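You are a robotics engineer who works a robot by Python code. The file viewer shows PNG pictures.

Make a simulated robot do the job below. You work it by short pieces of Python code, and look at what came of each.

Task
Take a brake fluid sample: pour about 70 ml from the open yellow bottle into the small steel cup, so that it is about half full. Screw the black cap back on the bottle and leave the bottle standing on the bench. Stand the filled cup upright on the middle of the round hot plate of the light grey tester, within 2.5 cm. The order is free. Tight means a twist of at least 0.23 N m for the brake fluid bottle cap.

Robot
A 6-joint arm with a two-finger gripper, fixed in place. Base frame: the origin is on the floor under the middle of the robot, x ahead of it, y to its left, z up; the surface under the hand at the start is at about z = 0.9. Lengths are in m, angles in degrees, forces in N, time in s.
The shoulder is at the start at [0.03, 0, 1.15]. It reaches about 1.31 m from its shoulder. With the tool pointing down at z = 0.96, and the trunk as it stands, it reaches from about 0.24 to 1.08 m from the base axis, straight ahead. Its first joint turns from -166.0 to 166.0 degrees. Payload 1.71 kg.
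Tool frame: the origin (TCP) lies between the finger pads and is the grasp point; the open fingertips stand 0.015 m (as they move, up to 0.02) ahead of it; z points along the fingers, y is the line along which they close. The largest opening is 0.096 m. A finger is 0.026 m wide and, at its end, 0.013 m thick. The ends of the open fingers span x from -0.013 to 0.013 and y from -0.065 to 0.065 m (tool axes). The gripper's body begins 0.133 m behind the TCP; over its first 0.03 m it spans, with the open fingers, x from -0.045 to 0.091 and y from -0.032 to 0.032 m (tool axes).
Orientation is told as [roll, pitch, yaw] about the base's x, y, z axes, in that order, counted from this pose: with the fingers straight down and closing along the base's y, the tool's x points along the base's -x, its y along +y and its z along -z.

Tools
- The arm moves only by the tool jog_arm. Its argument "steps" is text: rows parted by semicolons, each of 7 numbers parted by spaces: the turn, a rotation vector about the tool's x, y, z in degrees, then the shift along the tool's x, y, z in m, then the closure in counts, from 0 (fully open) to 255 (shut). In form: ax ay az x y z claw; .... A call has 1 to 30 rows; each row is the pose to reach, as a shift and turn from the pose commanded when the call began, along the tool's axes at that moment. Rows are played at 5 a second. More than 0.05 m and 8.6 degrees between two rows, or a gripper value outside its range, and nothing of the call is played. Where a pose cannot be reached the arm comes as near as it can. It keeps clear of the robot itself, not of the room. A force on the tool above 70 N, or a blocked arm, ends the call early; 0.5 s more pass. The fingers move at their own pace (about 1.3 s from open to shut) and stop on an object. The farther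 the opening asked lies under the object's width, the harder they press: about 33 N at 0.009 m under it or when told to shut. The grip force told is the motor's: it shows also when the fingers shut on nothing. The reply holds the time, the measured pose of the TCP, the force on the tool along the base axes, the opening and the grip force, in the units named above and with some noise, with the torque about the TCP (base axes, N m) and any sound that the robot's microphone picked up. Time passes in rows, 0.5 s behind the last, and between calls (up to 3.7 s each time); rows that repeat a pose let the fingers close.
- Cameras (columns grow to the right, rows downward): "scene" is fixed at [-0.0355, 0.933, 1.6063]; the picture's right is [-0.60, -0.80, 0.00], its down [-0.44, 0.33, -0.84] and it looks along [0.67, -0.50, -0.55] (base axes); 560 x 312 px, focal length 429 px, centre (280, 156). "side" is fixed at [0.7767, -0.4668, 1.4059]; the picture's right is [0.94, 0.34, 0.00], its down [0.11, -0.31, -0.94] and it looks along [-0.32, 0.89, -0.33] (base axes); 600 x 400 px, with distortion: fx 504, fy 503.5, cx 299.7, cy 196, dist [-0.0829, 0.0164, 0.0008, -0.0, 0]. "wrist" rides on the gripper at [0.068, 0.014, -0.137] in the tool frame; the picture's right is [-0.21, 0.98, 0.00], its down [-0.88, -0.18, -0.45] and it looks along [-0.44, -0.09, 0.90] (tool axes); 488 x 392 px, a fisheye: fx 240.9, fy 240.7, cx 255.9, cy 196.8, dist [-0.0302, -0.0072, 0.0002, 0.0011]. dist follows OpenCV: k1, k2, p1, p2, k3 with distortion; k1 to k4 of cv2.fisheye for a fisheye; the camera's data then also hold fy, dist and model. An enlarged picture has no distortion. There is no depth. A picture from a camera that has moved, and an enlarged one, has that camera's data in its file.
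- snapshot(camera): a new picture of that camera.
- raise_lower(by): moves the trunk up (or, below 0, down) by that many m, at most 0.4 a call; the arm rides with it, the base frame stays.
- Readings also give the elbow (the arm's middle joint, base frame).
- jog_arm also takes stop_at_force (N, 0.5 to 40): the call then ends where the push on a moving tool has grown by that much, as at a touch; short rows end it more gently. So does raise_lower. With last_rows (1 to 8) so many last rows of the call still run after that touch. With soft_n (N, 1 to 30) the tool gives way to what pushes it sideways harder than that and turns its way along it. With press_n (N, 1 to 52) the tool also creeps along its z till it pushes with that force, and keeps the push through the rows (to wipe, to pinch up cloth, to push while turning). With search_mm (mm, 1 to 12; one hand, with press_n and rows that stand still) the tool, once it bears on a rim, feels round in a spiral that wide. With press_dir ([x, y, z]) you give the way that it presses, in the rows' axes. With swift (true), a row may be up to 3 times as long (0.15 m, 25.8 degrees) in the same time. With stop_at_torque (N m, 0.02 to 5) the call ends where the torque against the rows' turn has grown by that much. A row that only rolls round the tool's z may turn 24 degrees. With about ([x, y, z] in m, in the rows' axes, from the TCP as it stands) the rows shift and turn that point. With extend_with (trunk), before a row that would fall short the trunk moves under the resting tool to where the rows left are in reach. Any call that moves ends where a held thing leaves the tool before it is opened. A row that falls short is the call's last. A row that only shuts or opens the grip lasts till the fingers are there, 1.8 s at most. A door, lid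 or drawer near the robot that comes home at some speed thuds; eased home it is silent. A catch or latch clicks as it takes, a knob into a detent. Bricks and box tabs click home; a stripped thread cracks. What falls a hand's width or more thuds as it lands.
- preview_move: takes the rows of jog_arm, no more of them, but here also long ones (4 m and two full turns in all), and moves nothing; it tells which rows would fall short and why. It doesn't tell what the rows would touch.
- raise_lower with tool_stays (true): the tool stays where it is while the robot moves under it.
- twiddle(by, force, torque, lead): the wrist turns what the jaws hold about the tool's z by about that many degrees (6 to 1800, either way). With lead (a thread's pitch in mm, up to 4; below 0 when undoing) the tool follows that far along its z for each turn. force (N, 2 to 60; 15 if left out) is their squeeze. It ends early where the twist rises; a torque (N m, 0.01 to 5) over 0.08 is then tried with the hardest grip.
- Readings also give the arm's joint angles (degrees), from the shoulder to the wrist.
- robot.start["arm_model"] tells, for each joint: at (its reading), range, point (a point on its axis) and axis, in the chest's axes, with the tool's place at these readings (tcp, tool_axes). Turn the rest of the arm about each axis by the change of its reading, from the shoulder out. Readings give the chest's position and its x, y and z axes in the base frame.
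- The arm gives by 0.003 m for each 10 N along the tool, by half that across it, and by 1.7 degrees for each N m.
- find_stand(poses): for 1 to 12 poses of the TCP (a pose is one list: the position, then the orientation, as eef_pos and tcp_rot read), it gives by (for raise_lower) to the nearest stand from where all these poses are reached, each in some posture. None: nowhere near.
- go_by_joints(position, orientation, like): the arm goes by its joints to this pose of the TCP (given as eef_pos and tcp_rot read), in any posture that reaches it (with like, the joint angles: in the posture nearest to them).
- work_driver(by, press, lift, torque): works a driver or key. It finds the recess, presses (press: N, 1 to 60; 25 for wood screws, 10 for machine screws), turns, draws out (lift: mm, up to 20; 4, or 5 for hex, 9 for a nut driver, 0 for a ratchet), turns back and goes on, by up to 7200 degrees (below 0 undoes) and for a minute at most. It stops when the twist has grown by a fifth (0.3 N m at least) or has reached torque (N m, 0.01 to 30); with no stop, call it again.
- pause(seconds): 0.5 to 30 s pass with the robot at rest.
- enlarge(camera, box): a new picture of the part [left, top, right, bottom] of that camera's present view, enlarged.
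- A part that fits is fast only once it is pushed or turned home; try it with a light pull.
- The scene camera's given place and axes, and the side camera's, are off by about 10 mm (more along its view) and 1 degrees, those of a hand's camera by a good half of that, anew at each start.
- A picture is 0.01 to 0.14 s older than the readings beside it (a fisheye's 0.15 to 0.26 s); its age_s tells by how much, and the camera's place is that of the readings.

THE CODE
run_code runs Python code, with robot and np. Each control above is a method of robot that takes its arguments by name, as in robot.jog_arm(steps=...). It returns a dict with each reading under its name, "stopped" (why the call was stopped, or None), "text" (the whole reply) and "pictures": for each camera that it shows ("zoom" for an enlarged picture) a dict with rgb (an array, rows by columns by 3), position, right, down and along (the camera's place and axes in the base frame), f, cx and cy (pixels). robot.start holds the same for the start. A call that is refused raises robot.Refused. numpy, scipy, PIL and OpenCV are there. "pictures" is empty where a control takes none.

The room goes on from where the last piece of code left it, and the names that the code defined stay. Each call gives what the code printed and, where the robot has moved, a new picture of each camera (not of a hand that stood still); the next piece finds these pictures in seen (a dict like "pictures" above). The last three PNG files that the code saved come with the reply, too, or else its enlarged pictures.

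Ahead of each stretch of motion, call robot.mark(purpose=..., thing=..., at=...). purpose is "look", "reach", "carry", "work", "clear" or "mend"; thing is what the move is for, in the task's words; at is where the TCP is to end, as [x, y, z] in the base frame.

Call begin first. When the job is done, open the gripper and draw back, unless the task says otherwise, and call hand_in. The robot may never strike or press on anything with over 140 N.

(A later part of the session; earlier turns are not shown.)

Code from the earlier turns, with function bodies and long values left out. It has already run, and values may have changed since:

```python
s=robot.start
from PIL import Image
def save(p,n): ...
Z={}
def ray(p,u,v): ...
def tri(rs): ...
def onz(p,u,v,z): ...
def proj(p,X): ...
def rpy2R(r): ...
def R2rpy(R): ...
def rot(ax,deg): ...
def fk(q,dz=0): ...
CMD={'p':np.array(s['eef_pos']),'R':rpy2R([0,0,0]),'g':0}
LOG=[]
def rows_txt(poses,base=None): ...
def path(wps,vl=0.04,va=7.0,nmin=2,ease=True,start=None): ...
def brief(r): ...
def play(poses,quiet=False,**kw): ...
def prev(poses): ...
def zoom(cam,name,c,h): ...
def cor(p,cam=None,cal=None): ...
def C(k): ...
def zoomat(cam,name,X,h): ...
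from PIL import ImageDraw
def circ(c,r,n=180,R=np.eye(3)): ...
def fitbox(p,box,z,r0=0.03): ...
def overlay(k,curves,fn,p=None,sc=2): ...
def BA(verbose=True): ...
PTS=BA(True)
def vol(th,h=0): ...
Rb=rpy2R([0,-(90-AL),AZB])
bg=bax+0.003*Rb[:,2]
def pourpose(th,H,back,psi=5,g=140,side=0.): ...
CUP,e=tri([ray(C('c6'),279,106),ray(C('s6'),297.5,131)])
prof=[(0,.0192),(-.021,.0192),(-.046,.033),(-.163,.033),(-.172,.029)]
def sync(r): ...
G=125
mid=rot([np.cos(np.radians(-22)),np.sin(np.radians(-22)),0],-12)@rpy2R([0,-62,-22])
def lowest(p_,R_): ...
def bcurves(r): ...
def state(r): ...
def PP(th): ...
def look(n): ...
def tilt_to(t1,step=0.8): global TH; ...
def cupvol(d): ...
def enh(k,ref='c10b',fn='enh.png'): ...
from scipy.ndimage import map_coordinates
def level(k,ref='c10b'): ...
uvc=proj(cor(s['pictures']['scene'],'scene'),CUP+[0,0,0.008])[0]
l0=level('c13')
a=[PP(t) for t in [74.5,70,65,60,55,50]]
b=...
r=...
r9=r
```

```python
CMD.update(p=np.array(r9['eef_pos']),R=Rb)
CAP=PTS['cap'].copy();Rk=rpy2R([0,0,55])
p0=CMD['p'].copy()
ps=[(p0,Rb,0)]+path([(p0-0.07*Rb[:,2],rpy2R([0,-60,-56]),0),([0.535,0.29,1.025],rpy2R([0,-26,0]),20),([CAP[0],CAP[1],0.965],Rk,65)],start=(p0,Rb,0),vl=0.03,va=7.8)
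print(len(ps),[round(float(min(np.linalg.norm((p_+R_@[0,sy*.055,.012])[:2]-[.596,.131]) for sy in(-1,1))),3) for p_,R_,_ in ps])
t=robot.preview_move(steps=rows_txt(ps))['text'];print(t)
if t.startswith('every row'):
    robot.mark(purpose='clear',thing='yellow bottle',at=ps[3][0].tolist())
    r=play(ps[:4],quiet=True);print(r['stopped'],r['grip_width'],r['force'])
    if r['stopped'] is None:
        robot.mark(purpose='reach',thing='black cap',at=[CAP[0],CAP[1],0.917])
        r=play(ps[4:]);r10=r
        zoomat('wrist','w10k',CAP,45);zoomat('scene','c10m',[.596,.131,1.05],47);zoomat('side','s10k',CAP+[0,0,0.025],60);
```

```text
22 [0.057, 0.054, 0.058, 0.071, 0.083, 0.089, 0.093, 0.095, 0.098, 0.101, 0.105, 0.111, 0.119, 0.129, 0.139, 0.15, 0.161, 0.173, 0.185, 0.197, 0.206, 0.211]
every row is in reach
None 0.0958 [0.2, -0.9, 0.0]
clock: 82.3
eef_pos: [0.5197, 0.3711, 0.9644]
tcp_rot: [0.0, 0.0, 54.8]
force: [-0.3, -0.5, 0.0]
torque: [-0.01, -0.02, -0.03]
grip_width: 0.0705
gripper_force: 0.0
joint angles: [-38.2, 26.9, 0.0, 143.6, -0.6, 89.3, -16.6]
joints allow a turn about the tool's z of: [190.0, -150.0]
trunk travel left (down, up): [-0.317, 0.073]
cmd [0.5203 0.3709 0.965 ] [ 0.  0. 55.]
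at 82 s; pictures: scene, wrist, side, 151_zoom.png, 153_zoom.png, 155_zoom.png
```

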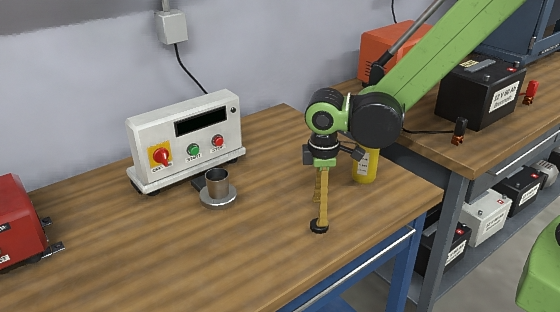

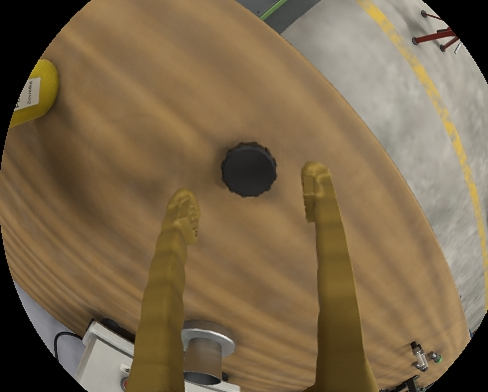

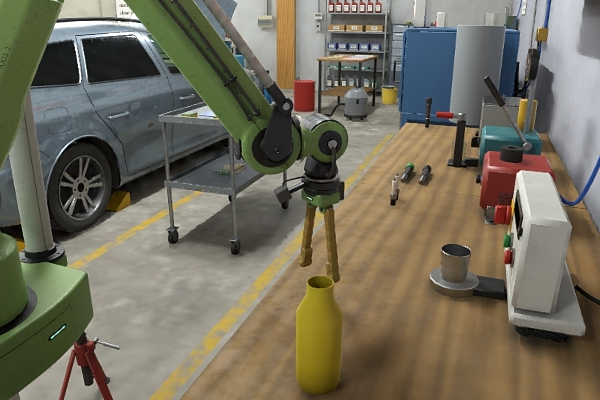

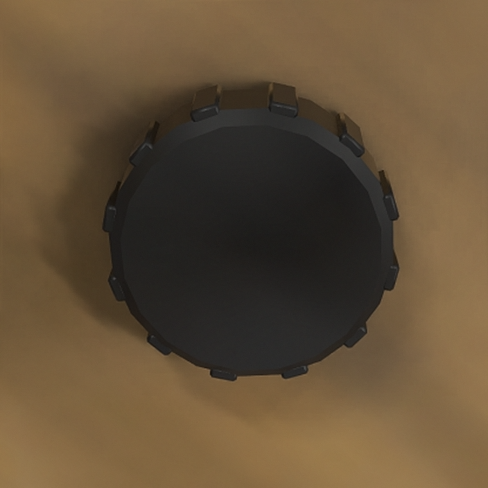

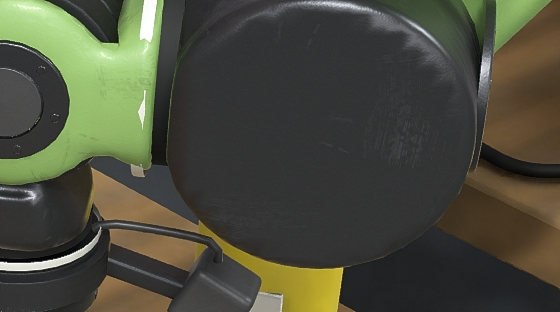

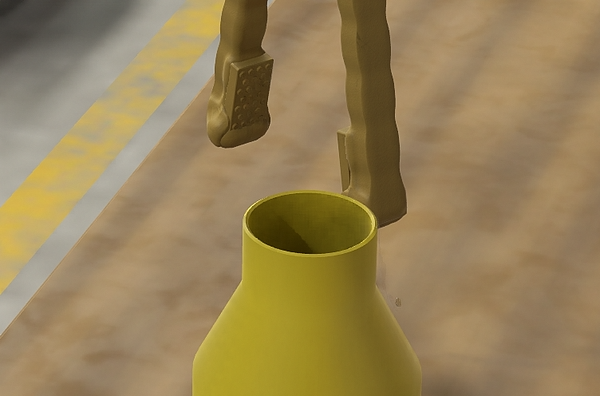

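```python
x,e=fitbox(C('w10k'),[121,125,382,372],CAP[2]);print(x,e,CAP)
uv=proj(C('w10k'),[x[0],x[1],CAP[2]])[0]
print(tri([ray(C('w10k'),*uv),ray(C('ck'),276,146),ray(C('w1k'),202,297),ray(C('wb'),347,169)]))
ribs=np.array([onz(C('w10k'),u,v,CAP[2]-.001) for u,v in [(390,207),(392,277),(355,337),(294,372),(224,374),(160,343),(116,288),(110,218),(142,154),(205,113),(283,110),(352,145)]])
c_=ribs.mean(0);print(c_,np.linalg.norm((ribs-c_)[:,:2],axis=1),np.degrees(np.arctan2(*(ribs-c_)[:,[1,0]].T))%30)
print('mouth',fitbox(C('s10k'),[243,190,378,257],1.0664))
overlay('ck',[circ(CAP,.0205,50),circ(CAP-[0,0,.015],.0222,50)],'ck.png')
for dz in [.015,.02]: print(proj(C('s10k'),[np.array(r10['eef_pos'])+rpy2R(r10['tcp_rot'])@[0,sy*.043,dz] for sy in(1,-1)]))
zoomat('scene','c10k',CAP+[0,0,0.025],47);save(Z['c10k'],'c10k.png')
```

```text
[0.5204 0.3711 0.0203] [-0.4096  0.4167  0.4104 -0.4573] [0.5203 0.3709 0.9105]
(array([0.5201, 0.3709, 0.9103]), [0.0004, 0.0005, 0.0002, 0.0011])
[0.5199 0.3707 0.9095] [0.0222 0.0225 0.0223 0.0224 0.0223 0.0221 0.0225 0.0223 0.0222 0.0223 0.0222 0.0223] [29.9803  0.0819 29.6765 29.5945  0.0026 29.6457 29.5876 29.618  29.8362  0.006  29.947  29.7476]
mouth (array([0.5972, 0.1301, 0.0191]), array([-0.0276,  0.0572,  0.0276, -0.0544]))
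[[237.4574 126.8303]
 [368.8304 211.6299]]
[[237.3613 137.7824]
 [368.4959 223.1993]]
at 82 s; pictures: ck.png, c10k.png
```

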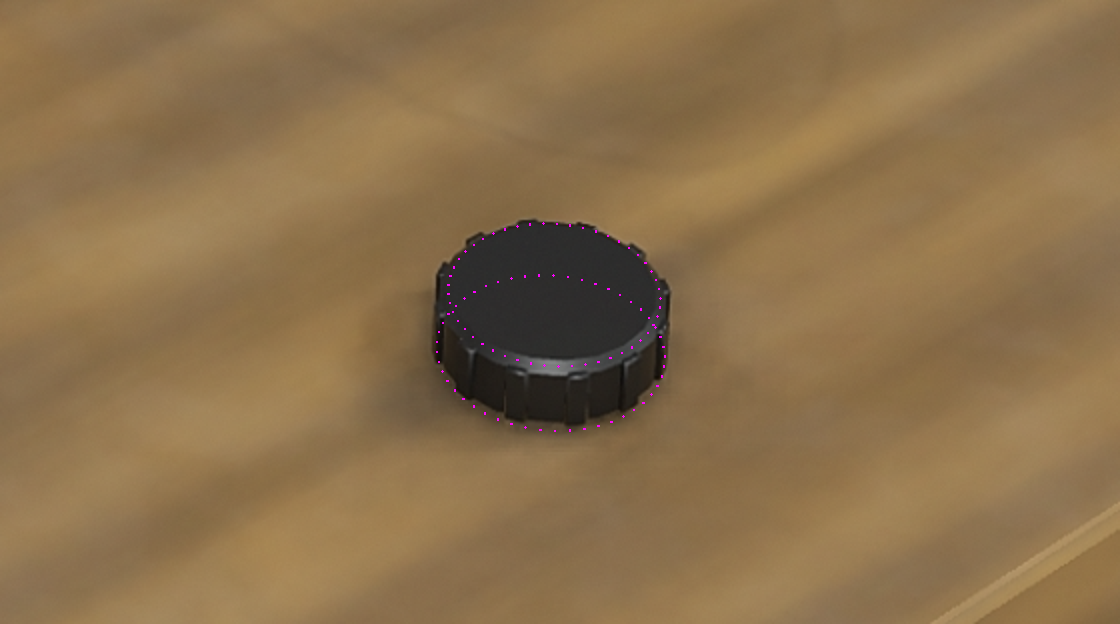

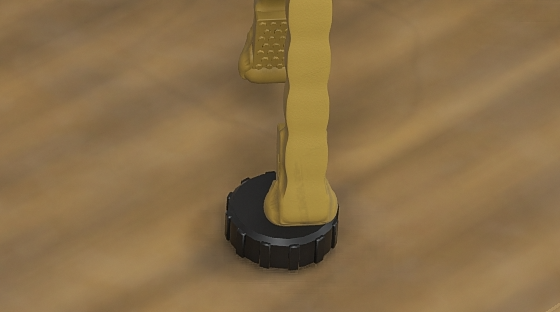

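```python
sync(r10)
Rk=rpy2R([0,0,75]);kg=np.array([0.5201,0.3709,0.9168])
ps=path([(kg,Rk,92)],vl=0.008,va=6)
r=play(ps,stop_at_force=4)
if r['stopped'] is None:
    r=play([(kg,Rk,200)])
r11=r
zoomat('wrist','w11k',CAP,65);zoomat('scene','c11k',CAP+[0,0,0.01],47);
```

```text
clock: 85.1
eef_pos: [0.519, 0.3708, 0.9185]
tcp_rot: [-0.1, -0.1, 74.4]
force: [-0.7, 0.3, -0.4]
torque: [0.01, 0.03, -0.04]
grip_width: 0.0592
gripper_force: 0.0
joint angles: [-38.2, 31.8, 0.0, 149.1, -0.6, 89.3, -36.2]
joints allow a turn about the tool's z of: [210.0, -130.0]
trunk travel left (down, up): [-0.317, 0.073]
stopped in row 8: the force on the tool changed by as much as was asked; the commanded pose now lies on the row's line, as far along as the tool got
cmd [0.519  0.3708 0.9185] [-0.1 -0.1 74.4]
at 85 s; pictures: scene, wrist, side, 161_zoom.png, 163_zoom.png
```

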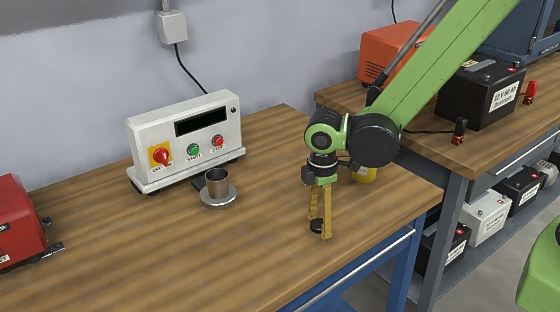

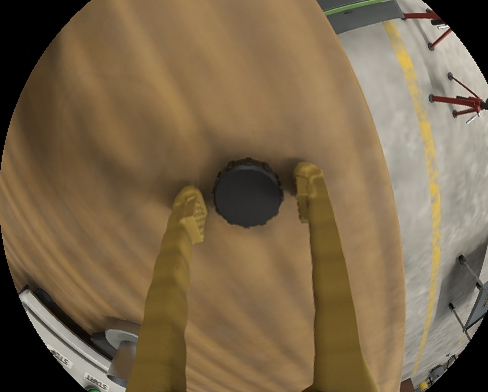

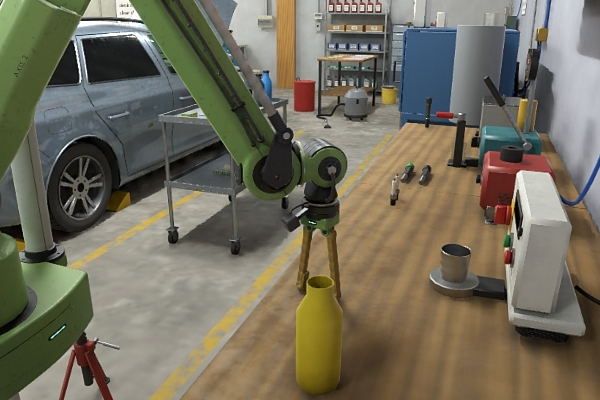

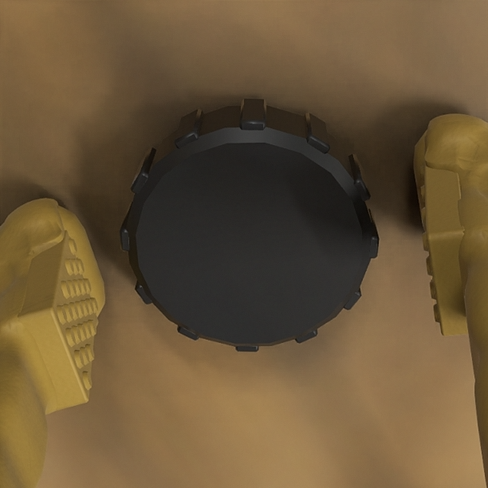

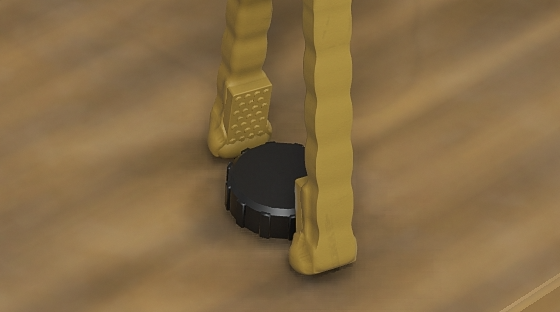

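```python
CMD['R']=rpy2R([0,0,74.5])
kg=np.array([0.520,0.3709,0.9186])
r=play([(kg,CMD['R'],200)]*2);r12=r
zoomat('wrist','w12k',CAP,65);zoomat('scene','c12k',CAP+[0,0,0.01],47);
```

```text
clock: 86.4
eef_pos: [0.5211, 0.3702, 0.9204]
tcp_rot: [-0.1, -0.1, 74.5]
force: [0.8, 1.3, 5.2]
torque: [-0.02, -0.05, 0.03]
grip_width: 0.0423
gripper_force: 32.7
joint angles: [-38.1, 31.8, 0.0, 148.9, -0.5, 89.3, -36.4]
joints allow a turn about the tool's z of: [210.0, -130.0]
trunk travel left (down, up): [-0.317, 0.073]
cmd [0.52   0.3709 0.9186] [ 0.   0.  74.5]
at 86 s; pictures: scene, wrist, side, 167_zoom.png, 169_zoom.png
```

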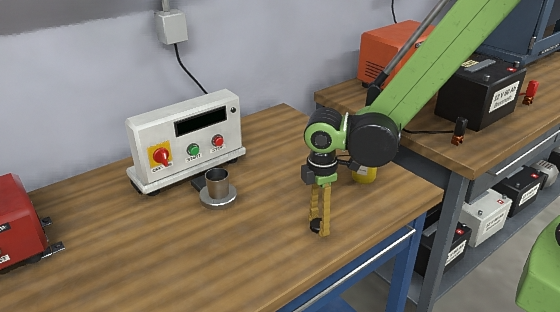

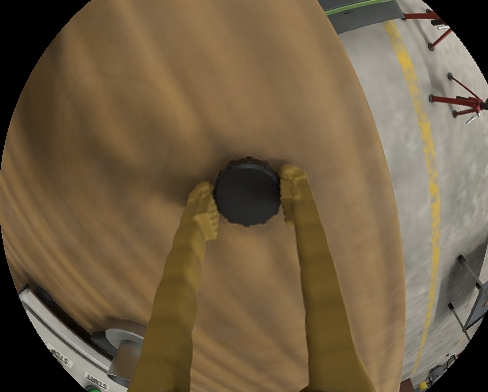

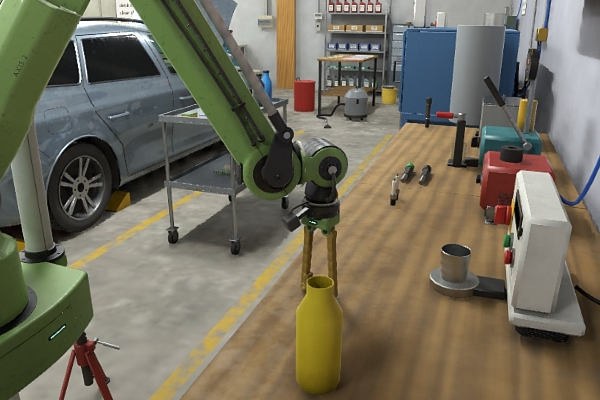

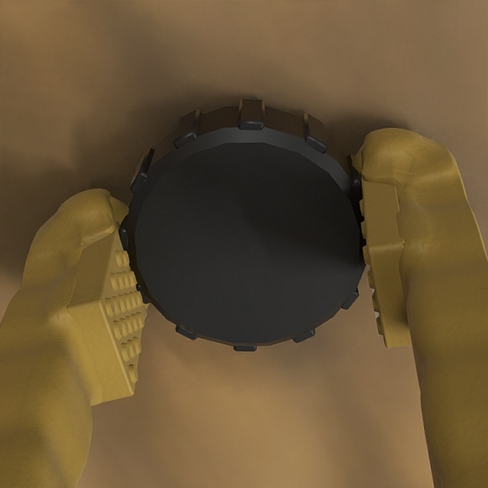

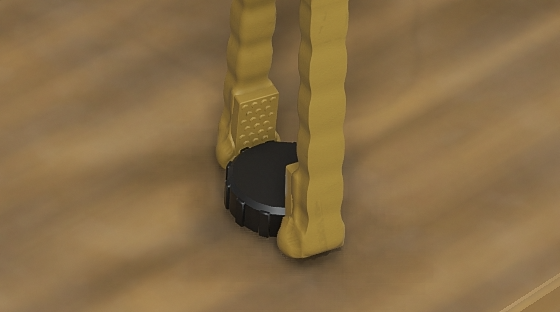

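```python
Rh=rpy2R([0,0,177]);hov=np.array([0.5973,0.1295,1.108])
ps=path([([0.524,0.36,0.975],rpy2R([0,0,86]),200),([0.562,0.24,1.112],rpy2R([0,0,138]),200),(hov+[-.004,0.014,0.010],rpy2R([0,0,171]),200),(hov,Rh,200)],vl=0.033,va=7.8)
print(len(ps));
t=robot.preview_move(steps=rows_txt(ps))['text'];print(t)
if t.startswith('every row'):
    robot.mark(purpose='carry',thing='black cap',at=[0.5973,0.1295,1.082])
    r=play(ps);r13=r
    zoomat('wrist','w13',[.597,.13,1.075],65);zoomat('scene','c13m',[.597,.13,1.075],47);zoomat('side','s13',[.597,.13,1.075],50);
```

```text
15
every row is in reach
clock: 89.9
eef_pos: [0.5976, 0.1303, 1.1067]
tcp_rot: [0.1, -0.2, 176.8]
force: [-1.0, 0.7, -0.2]
torque: [0.01, 0.0, 0.01]
grip_width: 0.0423
gripper_force: 33.2
joint angles: [-13.4, 10.6, 0.0, 126.3, -0.3, 89.3, -163.4]
joints allow a turn about the tool's z of: [330.0, 0.0]
trunk travel left (down, up): [-0.317, 0.073]
cmd [0.5973 0.1295 1.108 ] [  0.   0. 177.]
at 90 s; pictures: scene, wrist, side, 174_zoom.png, 176_zoom.png, 178_zoom.png
```

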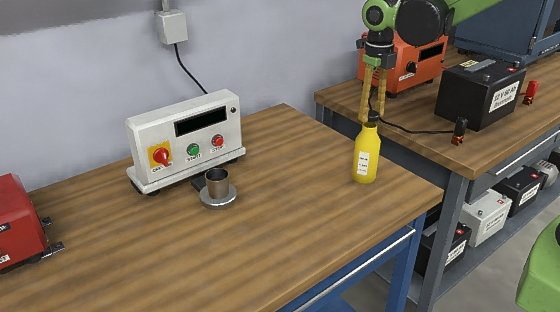

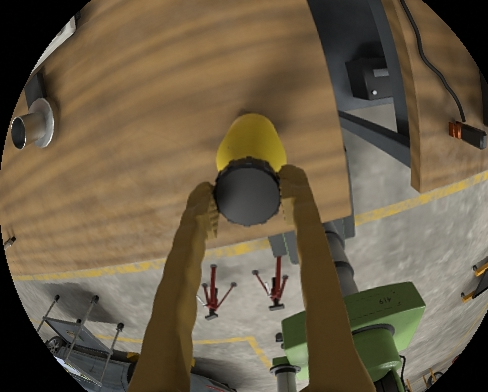

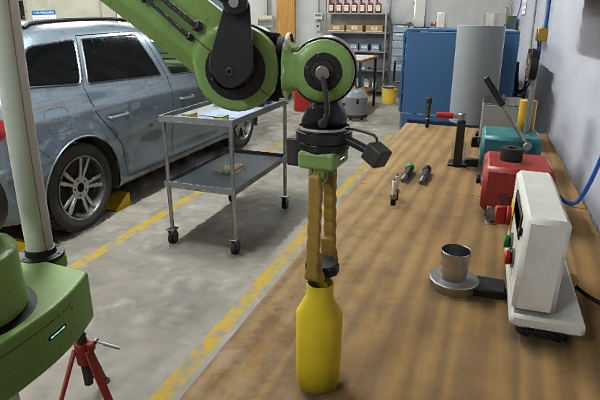

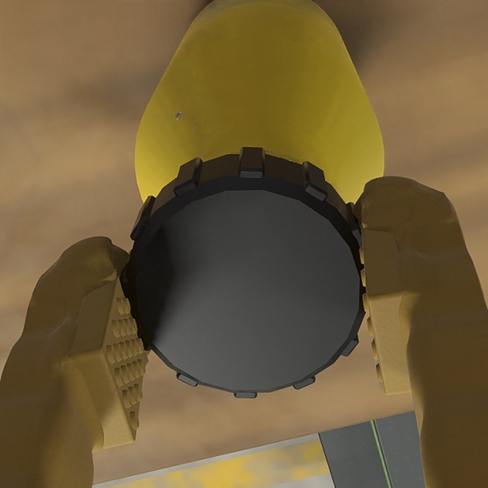

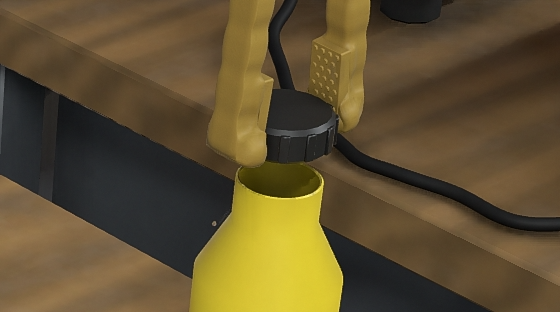

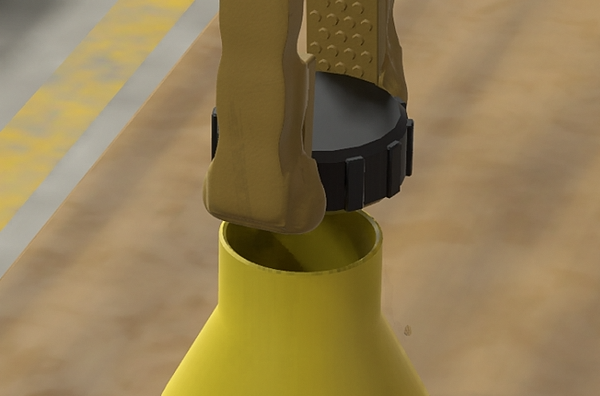

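```python
M,e=tri([ray(C('s13'),301,239.5),ray(C('c13m'),280,179)]);print('mouth',M,e)
xw,e=fitbox(C('w13'),[135.5,189,360.5,391],1.0975);print(xw,e)
uv=proj(C('w13'),[xw[0],xw[1],1.0975])[0]
K,e=tri([ray(C('s13'),312.3,111),ray(C('c13m'),290,110),ray(C('w13'),*uv)]);print('cap',K,e)
K2,e=tri([ray(C('s13'),312.3,111),ray(C('c13m'),290,110)]);print('cap2',K2,e)
print(rpy2R(r13['tcp_rot']).T@(K-r13['eef_pos']))
for k in ['w13','c13m','s13']: overlay(k,[circ(M+[0,0,dz],r_,60) for dz,r_ in prof]+[circ(K,.0203,60),circ(K-[0,0,.014],.022,60)],k+'.png')
```

```text
mouth [0.5971 0.1296 1.0652] [0.0001, 0.0001]
[0.5974 0.1293 0.0205] [-0.2419  0.2561  0.2428 -0.2884]
cap [0.5983 0.1289 1.0989] [0.0013, 0.0012, 0.0002]
cap2 [0.5985 0.1285 1.0989] [0.0012, 0.0012]
[0.0008 0.0014 0.0078]
at 90 s; pictures: w13.png, c13m.png, s13.png
```

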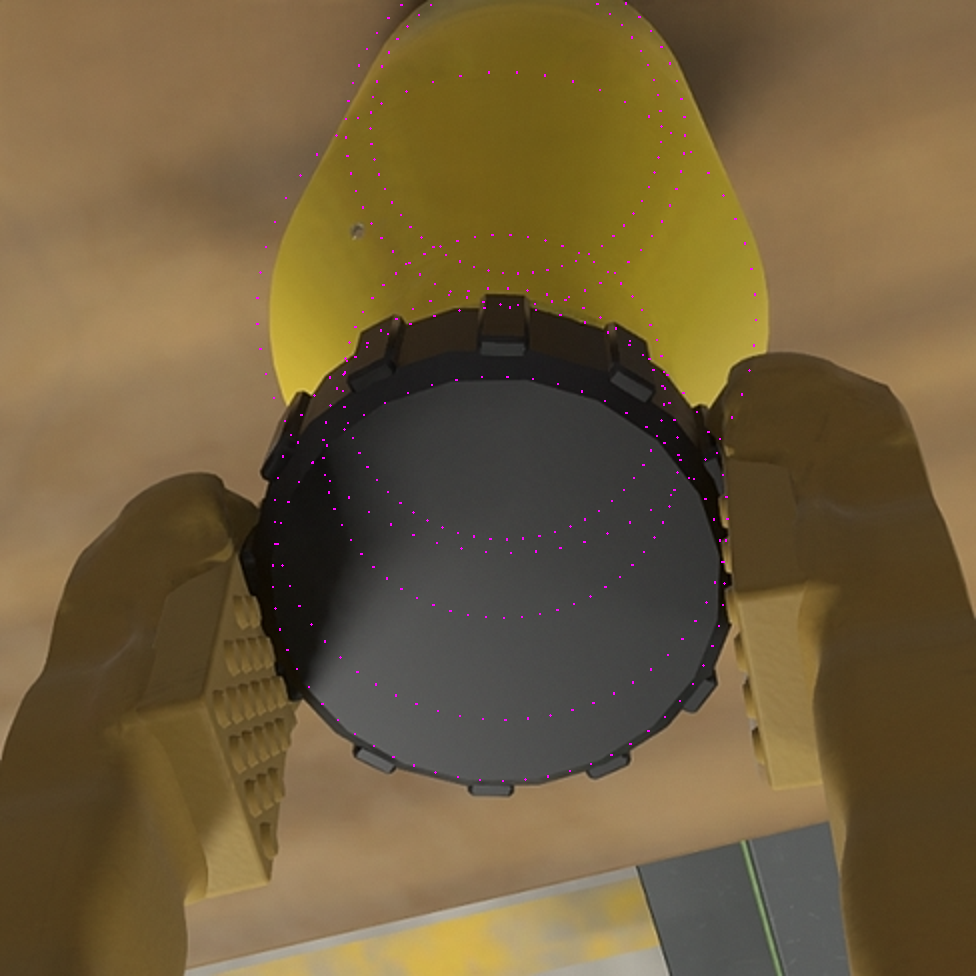

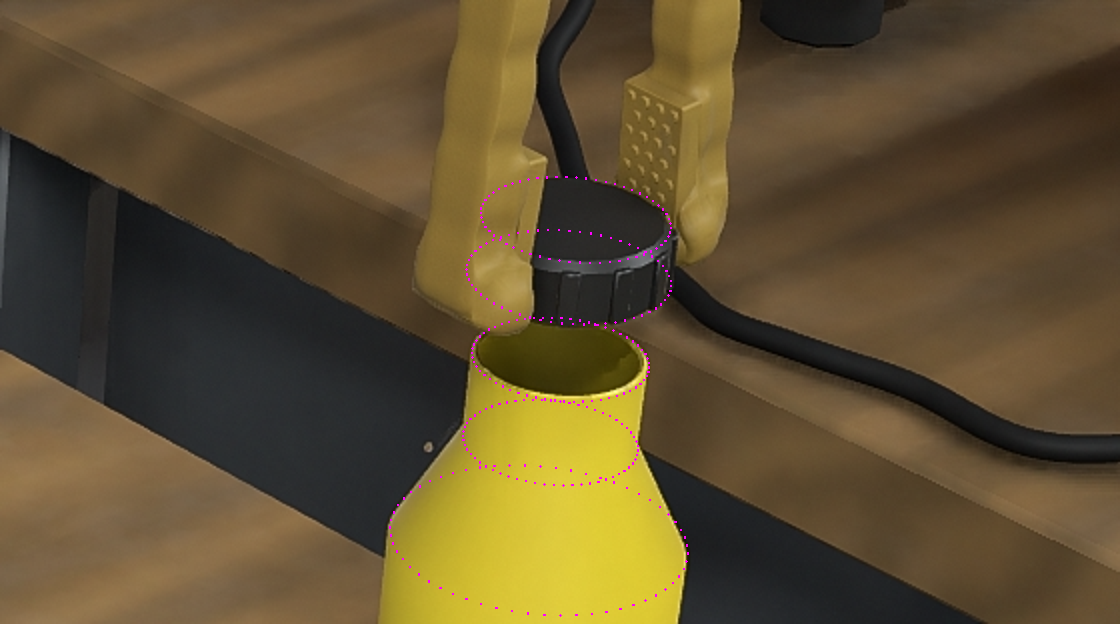

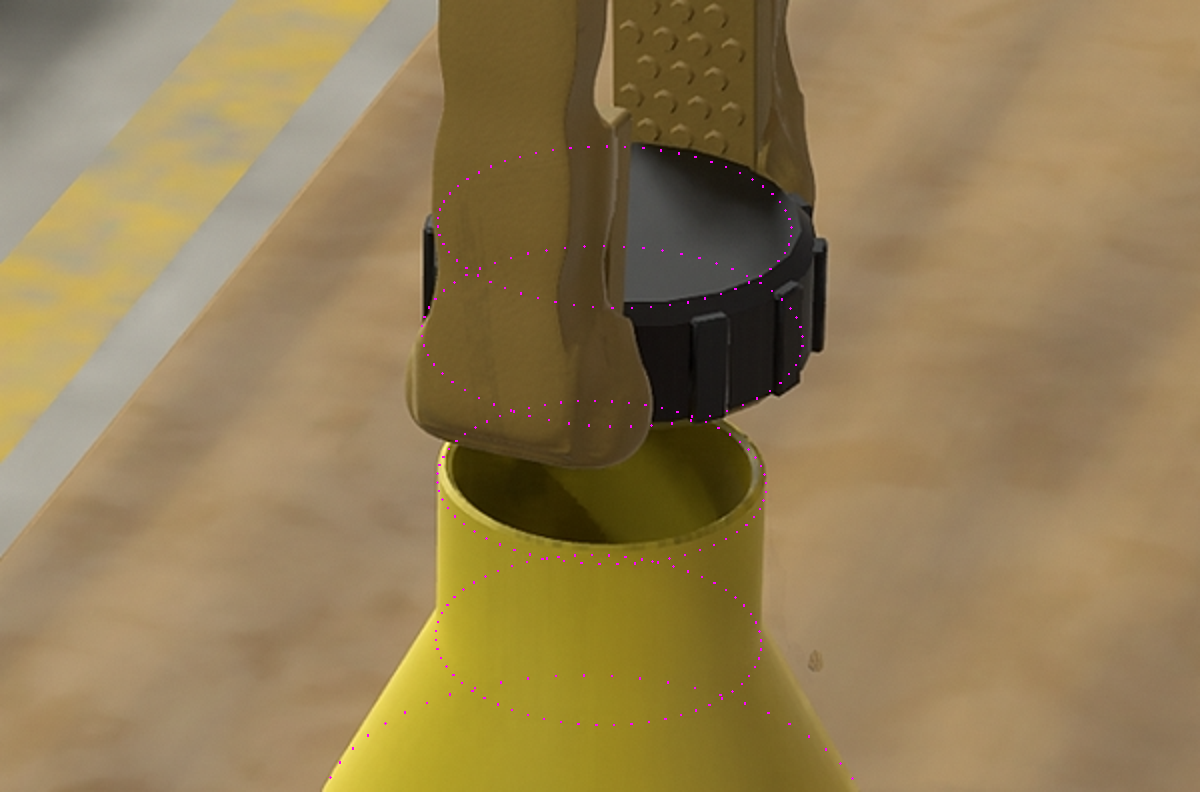

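```python
c0=CMD['p']+[-0.0018,0.0002,0]
ps=[(c0-[0,0,dz],Rh,200) for dz in [.005,.010,.014,.017,.020,.0225,.025,.027,.029,.031,.033]]
r=play(ps,stop_at_force=4);r14=r
zoomat('wrist','w14',[.597,.13,1.06],65);zoomat('scene','c14m',[.597,.13,1.075],47);zoomat('side','s14',[.597,.13,1.075],50);
```

```text
clock: 91.4
eef_pos: [0.5954, 0.1291, 1.0925]
tcp_rot: [0.2, -0.2, 176.7]
force: [0.3, 0.4, 1.8]
torque: [0.08, -0.04, -0.03]
grip_width: 0.0423
gripper_force: 32.8
joint angles: [-13.4, 11.4, 0.0, 128.3, -0.2, 89.3, -163.3]
joints allow a turn about the tool's z of: [330.0, 0.0]
trunk travel left (down, up): [-0.317, 0.073]
stopped in row 5: the force on the tool changed by as much as was asked; the commanded pose now lies on the row's line, as far along as the tool got
cmd [0.5954 0.1291 1.0925] [  0.2  -0.2 176.7]
at 91 s; pictures: scene, wrist, side, 182_zoom.png, 184_zoom.png, 186_zoom.png
```

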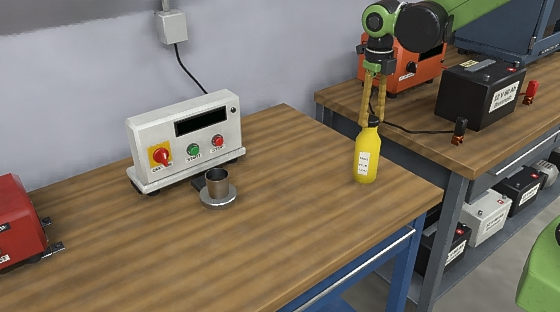

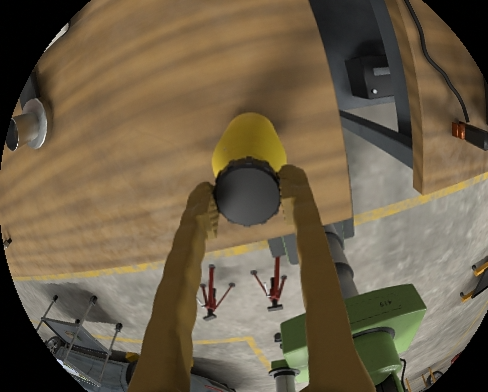

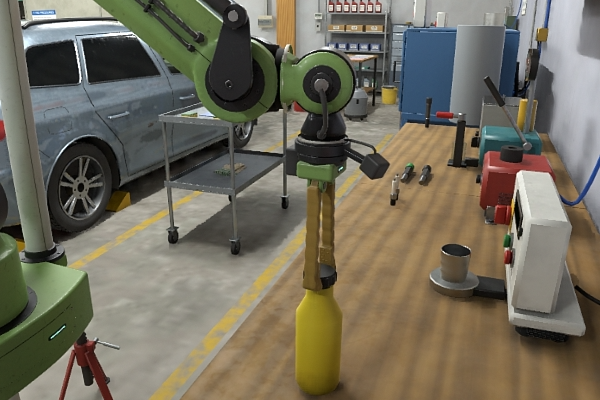

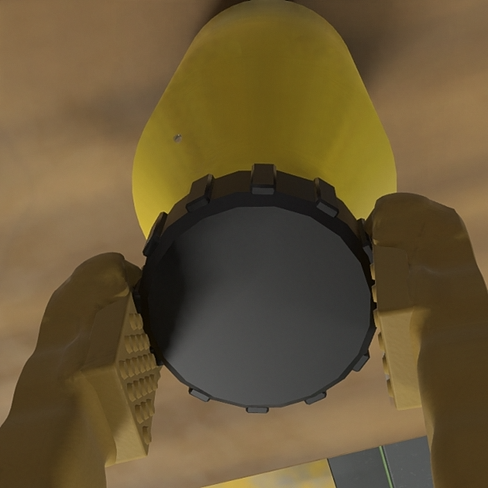

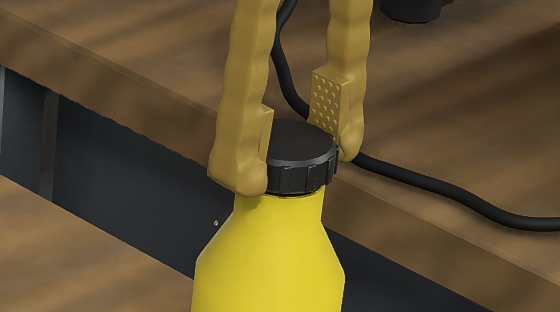

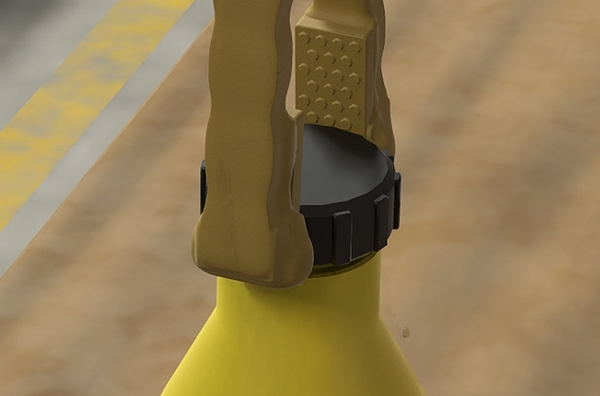

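```python
zoomat('scene','c14l',[.597,.13,1.0],90)
robot.mark(purpose='work',thing='screw the black cap on the bottle',at=[0.5954,0.1291,1.089])
def spin(angs,g=200,**kw):
    r=robot.jog_arm(steps='; '.join('0 0 %.2f 0 0 0 %d'%(a,g) for a in angs),**kw);LOG.append(r);brief(r)
    CMD.update(p=np.array(r['eef_pos']),R=rpy2R([0,0,r['tcp_rot'][2]]),g=g);return r
r=spin([2,8,18]+list(range(30,181,15)),press_n=10,stop_at_torque=0.3);r15=r
zoomat('scene','c15l',[.597,.13,1.0],90);zoomat('side','s15',[.597,.13,1.075],50);
```

```text
clock: 94.8
eef_pos: [0.5956, 0.1299, 1.0895]
tcp_rot: [0.0, -0.1, -3.0]
force: [1.5, 0.2, 8.3]
torque: [0.01, -0.06, 0.02]
grip_width: 0.0423
gripper_force: 32.7
joint angles: [-13.4, 11.5, 0.0, 128.5, -0.2, 89.1, 16.4]
joints allow a turn about the tool's z of: [150.0, -180.0]
trunk travel left (down, up): [-0.317, 0.073]
at 95 s; pictures: scene, wrist, side, 189_zoom.png, 192_zoom.png, 194_zoom.png
```

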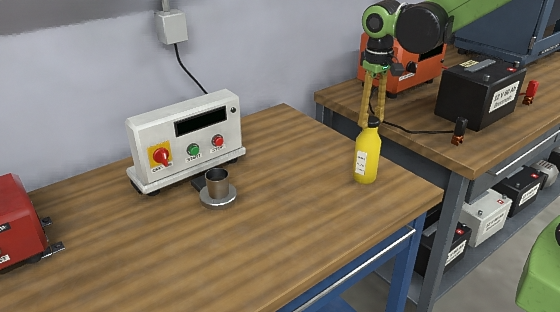

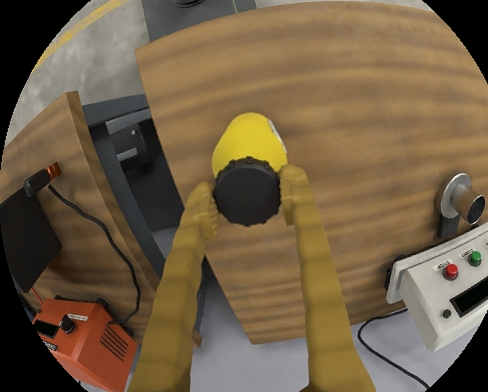

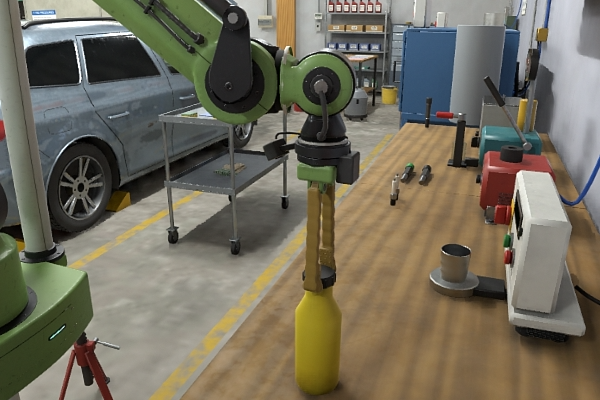

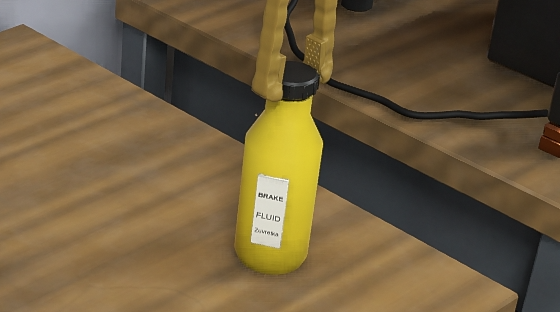

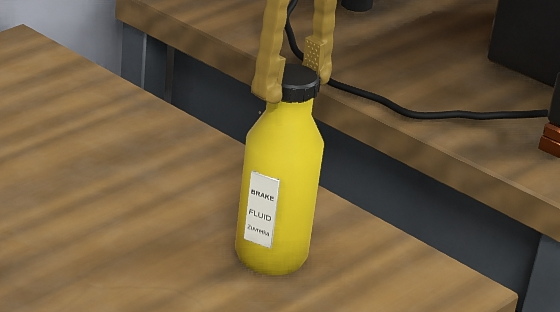

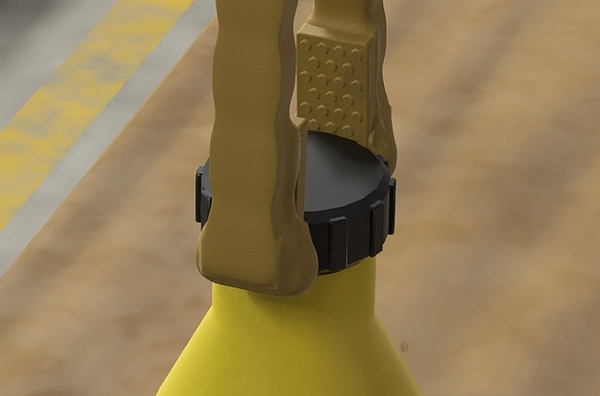

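```python
zoomat('side','s15l',[.597,.13,0.98],105);zoomat('scene','c15m',[.597,.13,0.98],65)
def axis_meas(k,z):
    p=C(k);im=p['rgb'].astype(float);Y=(im[...,1]-im[...,2])/(im[...,0]+im[...,1]+im[...,2]+1)
    c=np.array([.597,.1296,z]);v=c-p['position'];v[2]=0;v/=np.linalg.norm(v);t=np.array([v[1],-v[0],0])
    ss=np.arange(-.04,.04,.0001);uv=proj(p,c+ss[:,None]*t);y=map_coordinates(Y,[uv[:,1],uv[:,0]],order=1)
    from scipy.ndimage import gaussian_filter1d
    g=gaussian_filter1d(y,6,order=1);a=ss[g[:400].argmax()];b=ss[400+g[400:].argmin()]
    return round((a+b)/2*1000,1),round((b-a)*1000,1)
for k in ['s15l','c15m','sb','cb']: print(k,[(z,*map(float,axis_meas(k,z))) for z in [.915,.93,.96,.99,1.01,1.052]])
```

```text
Traceback (most recent call last):
  File "code42", line 1, in <module>
    zoomat('side','s15l',[.597,.13,0.98],105);zoomat('scene','c15m',[.597,.13,0.98],65)
    ~~~~~~^^^^^^^^^^^^^^^^^^^^^^^^^^^^^^^^^^^
  File "code13", line 6, in zoomat
    return zoom(cam,name,uv,h)
  File "code8", line 2, in zoom
    Z[name]=robot.enlarge(camera=cam,box=[int(c[0]-h),int(c[1]-h*(1 if cam=='wrist' else 0.66 if cam=='side' else 0.557)),int(c[0]+h),int(c[1]+h*(1 if cam=='wrist' else 0.66 if cam=='side' else 0.557))])['pictures']['zoom'];Z[name]['cam']=cam;return Z[name]
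            ~~~~~~~~~~~~~^^^^^^^^^^^^^^^^^^^^^^^^^^^^^^^^^^^^^^^^^^^^^^^^^^^^^^^^^^^^^^^^^^^^^^^^^^^^^^^^^^^^^^^^^^^^^^^^^^^^^^^^^^^^^^^^^^^^^^^^^^^^^^^^^^^^^^^^^^^^^^^^^^^^^^^^^^^^^^^^^^^^^^^^^^^^^^^^^^
Refused: 403 is not a number from 0 to 400
at 95 s; pictures: none, as the robot has not moved
```

```python
zoom('side','s15l',(320,330),105);zoomat('scene','c15m',[.597,.13,0.98],65)
from scipy.ndimage import gaussian_filter1d
def axis_meas(k,z):
    p=C(k);im=p['rgb'].astype(float);Y=(im[...,1]-im[...,2])/(im[...,0]+im[...,1]+im[...,2]+1)
    c=np.array([.597,.1296,z]);v=c-p['position'];v[2]=0;v/=np.linalg.norm(v);t=np.array([v[1],-v[0],0])
    ss=np.arange(-.04,.04,.0001);uv=proj(p,c+ss[:,None]*t);y=map_coordinates(Y,[uv[:,1],uv[:,0]],order=1)
    g=gaussian_filter1d(y,6,order=1);a=ss[g[:400].argmax()];b=ss[400+g[400:].argmin()]
    return round((a+b)/2*1000,1),round((b-a)*1000,1)
for k in ['s15l','sb','c15m','cb']: print(k,[(z,*map(float,axis_meas(k,z))) for z in [.915,.93,.96,.99,1.01,1.052]])
```

```text
s15l [(0.915, -1.6, 65.9), (0.93, -1.6, 65.8), (0.96, -1.6, 66.1), (0.99, -1.5, 66.1), (1.01, -1.6, 66.2), (1.052, -1.5, 37.8)]
sb [(0.915, -1.0, 65.5), (0.93, -1.0, 65.5), (0.96, -1.0, 65.6), (0.99, -0.9, 65.7), (1.01, -1.0, 65.7), (1.052, -0.9, 37.5)]
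c15m [(0.915, 1.8, 66.5), (0.93, 1.0, 65.0), (0.96, 1.5, 66.2), (0.99, 1.3, 67.8), (1.01, 1.1, 68.7), (1.052, 1.3, 40.1)]
cb [(0.915, -0.4, 64.9), (0.93, 0.3, 66.6), (0.96, 0.3, 66.2), (0.99, 0.6, 66.7), (1.01, -0.3, 68.6), (1.052, -0.4, 40.4)]
at 95 s; pictures: 197_zoom.png, 199_zoom.png
```

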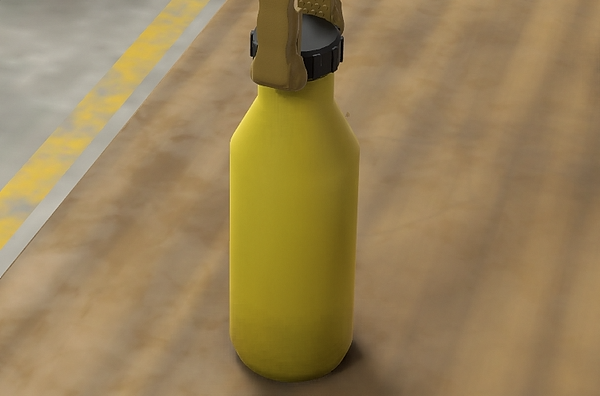

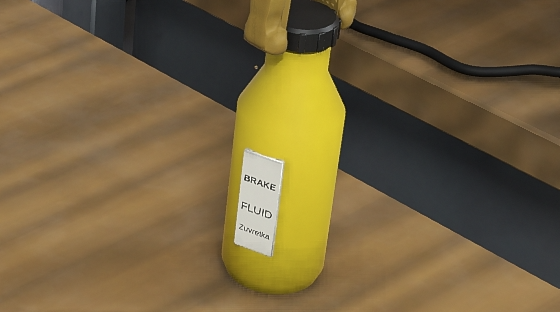

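```python
r=spin([2,6]+list(range(12,151,6)),press_n=22,stop_at_torque=0.35);r16=r
zoomat('scene','c16m',[.597,.13,0.98],65);zoomat('side','s16',[.597,.13,1.075],50);zoomat('wrist','w16',[.597,.13,1.06],65);
```

```text
clock: 101.2
eef_pos: [0.5953, 0.13, 1.089]
tcp_rot: [-0.2, 0.1, -152.5]
force: [0.7, -0.4, 23.0]
torque: [0.0, -0.01, 0.23]
grip_width: 0.0421
gripper_force: 32.9
joint angles: [-13.3, 11.6, 0.0, 128.7, -0.1, 89.1, 165.8]
joints allow a turn about the tool's z of: [0.0, -330.0]
trunk travel left (down, up): [-0.317, 0.073]
at 101 s; pictures: scene, wrist, side, 202_zoom.png, 204_zoom.png, 206_zoom.png
```

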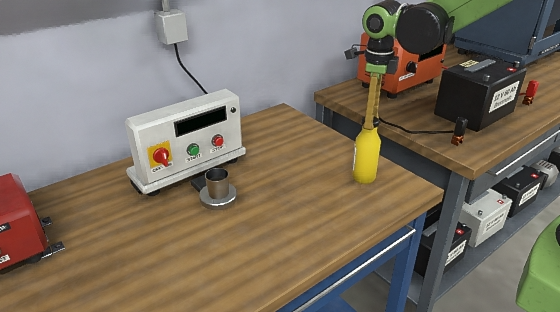

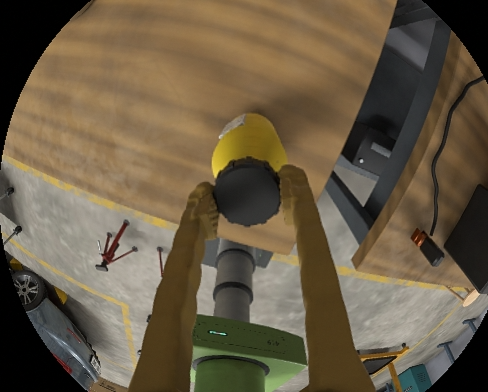

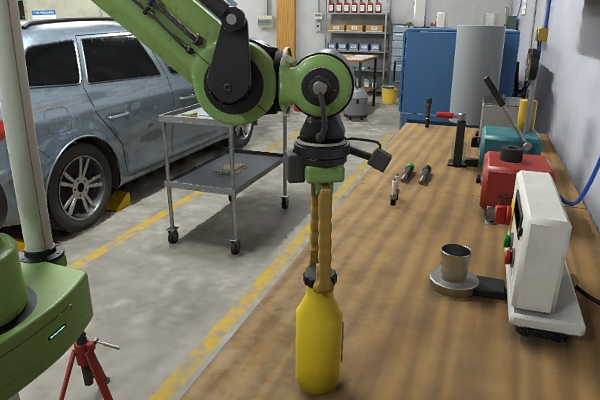

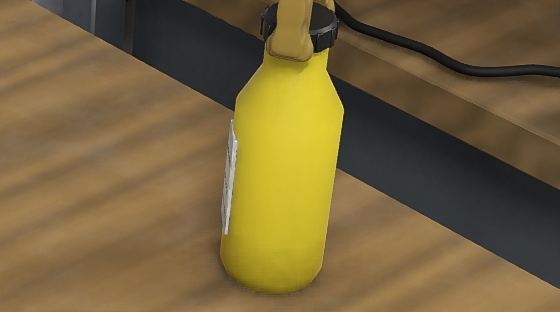

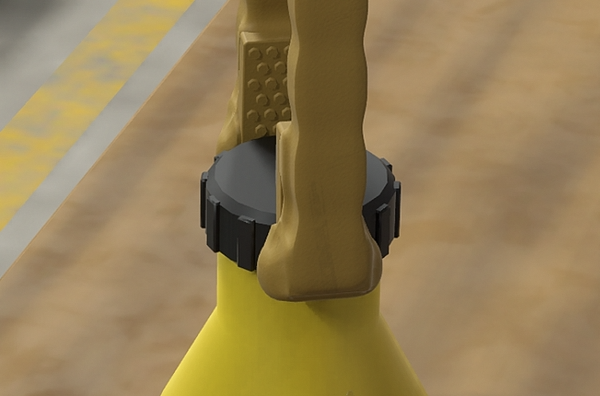

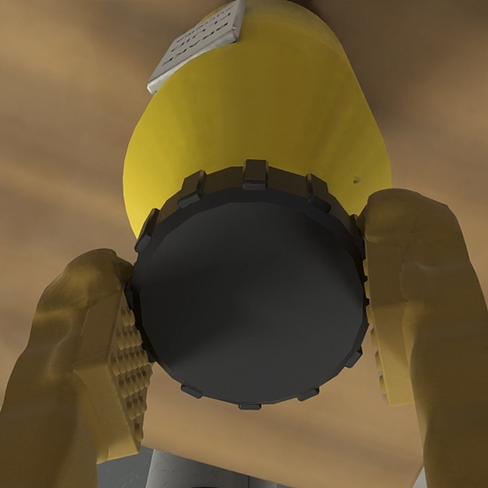

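```python
rows=[(0,-.004,200),(0,-.004,100),(-10,-.0035,100),(-32,-.002,100),(-55,-.0005,100),(-78,.0005,100),(-90,.001,100)]
r=robot.jog_arm(steps='; '.join('0 0 %.1f 0 0 %.4f %d'%x for x in rows));brief(r)
if r['stopped'] is None and 1.076<r['eef_pos'][2]<1.085:
    r=robot.jog_arm(steps='0 0 0 0 0 0 255');brief(r)
r17=r
zoomat('scene','c17m',[.597,.13,0.99],70);zoomat('side','s17',[.597,.13,1.075],50);zoomat('wrist','w17',[.597,.13,1.06],65);
```

```text
clock: 103.4
eef_pos: [0.5963, 0.1293, 1.0829]
tcp_rot: [-0.2, 0.0, -63.1]
force: [0.4, 0.4, -0.8]
torque: [-0.02, -0.02, 0.02]
grip_width: 0.0585
gripper_force: 0.1
joint angles: [-13.4, 12.3, 0.0, 129.7, -0.3, 89.3, 76.6]
joints allow a turn about the tool's z of: [90.0, -240.0]
trunk travel left (down, up): [-0.317, 0.073]
clock: 104.9
eef_pos: [0.5965, 0.1294, 1.0828]
tcp_rot: [-0.3, 0.1, -63.1]
force: [-0.2, 0.6, 0.9]
mean force: [-0.09, -0.04, 0.18]
torque: [-0.04, 0.06, 0.0]
grip_width: 0.0413
gripper_force: 31.2
joint angles: [-13.4, 12.4, 0.0, 129.7, -0.2, 89.4, 76.6]
joints allow a turn about the tool's z of: [90.0, -240.0]
trunk travel left (down, up): [-0.317, 0.073]
at 105 s; pictures: scene, wrist, side, 211_zoom.png, 213_zoom.png, 215_zoom.png
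```

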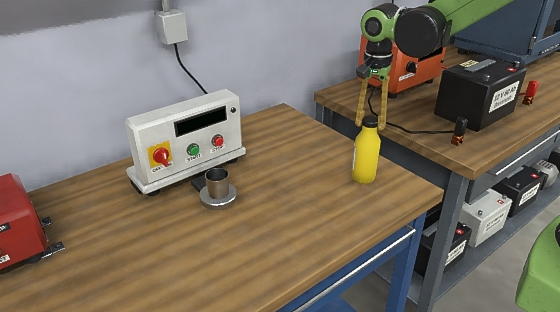

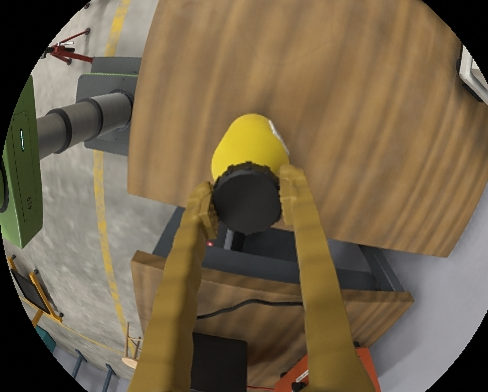

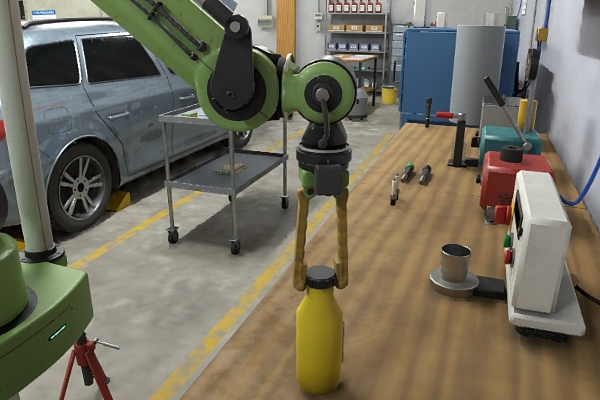

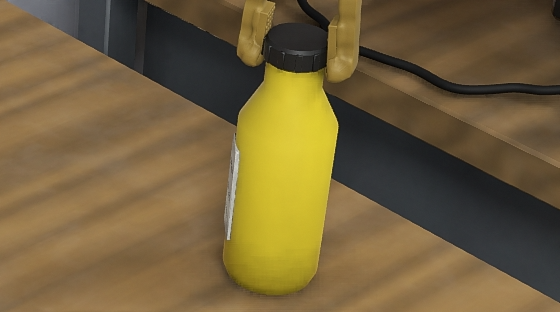

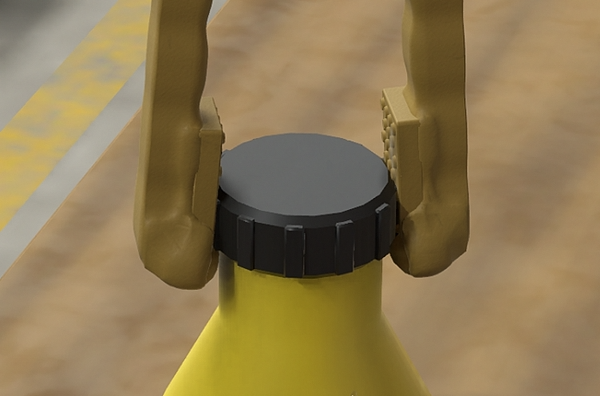

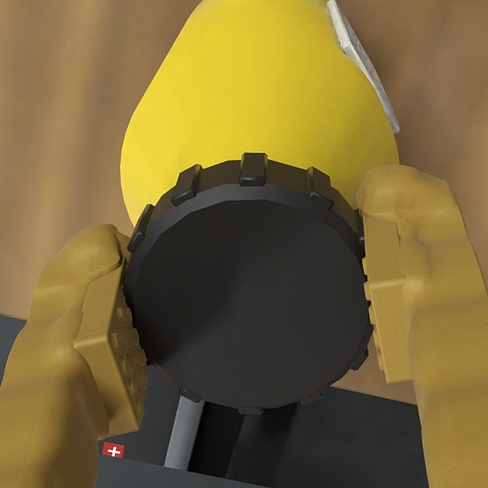

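```python
r=spin([0,0,0,0,1,3]+list(range(6,61,3)),g=255,press_n=40,stop_at_torque=0.34);r18=r
zoomat('scene','c18m',[.597,.13,0.99],70);zoomat('side','s18',[.597,.13,1.075],50);zoomat('wrist','w18',[.597,.13,1.06],65);
```

```text
clock: 108.5
eef_pos: [0.5982, 0.1289, 1.0817]
tcp_rot: [-0.2, 0.1, -73.8]
force: [1.0, 0.1, 5.2]
torque: [0.0, -0.01, 0.0]
grip_width: 0.0413
gripper_force: 30.9
joint angles: [-13.2, 12.5, 0.0, 129.7, -0.2, 89.3, 87.0]
joints allow a turn about the tool's z of: [80.0, -250.0]
trunk travel left (down, up): [-0.317, 0.073]
stopped in row 10: the torque grew by the amount asked; the commanded pose is now the measured one
at 108 s; pictures: scene, wrist, side, 219_zoom.png, 221_zoom.png, 223_zoom.png
```

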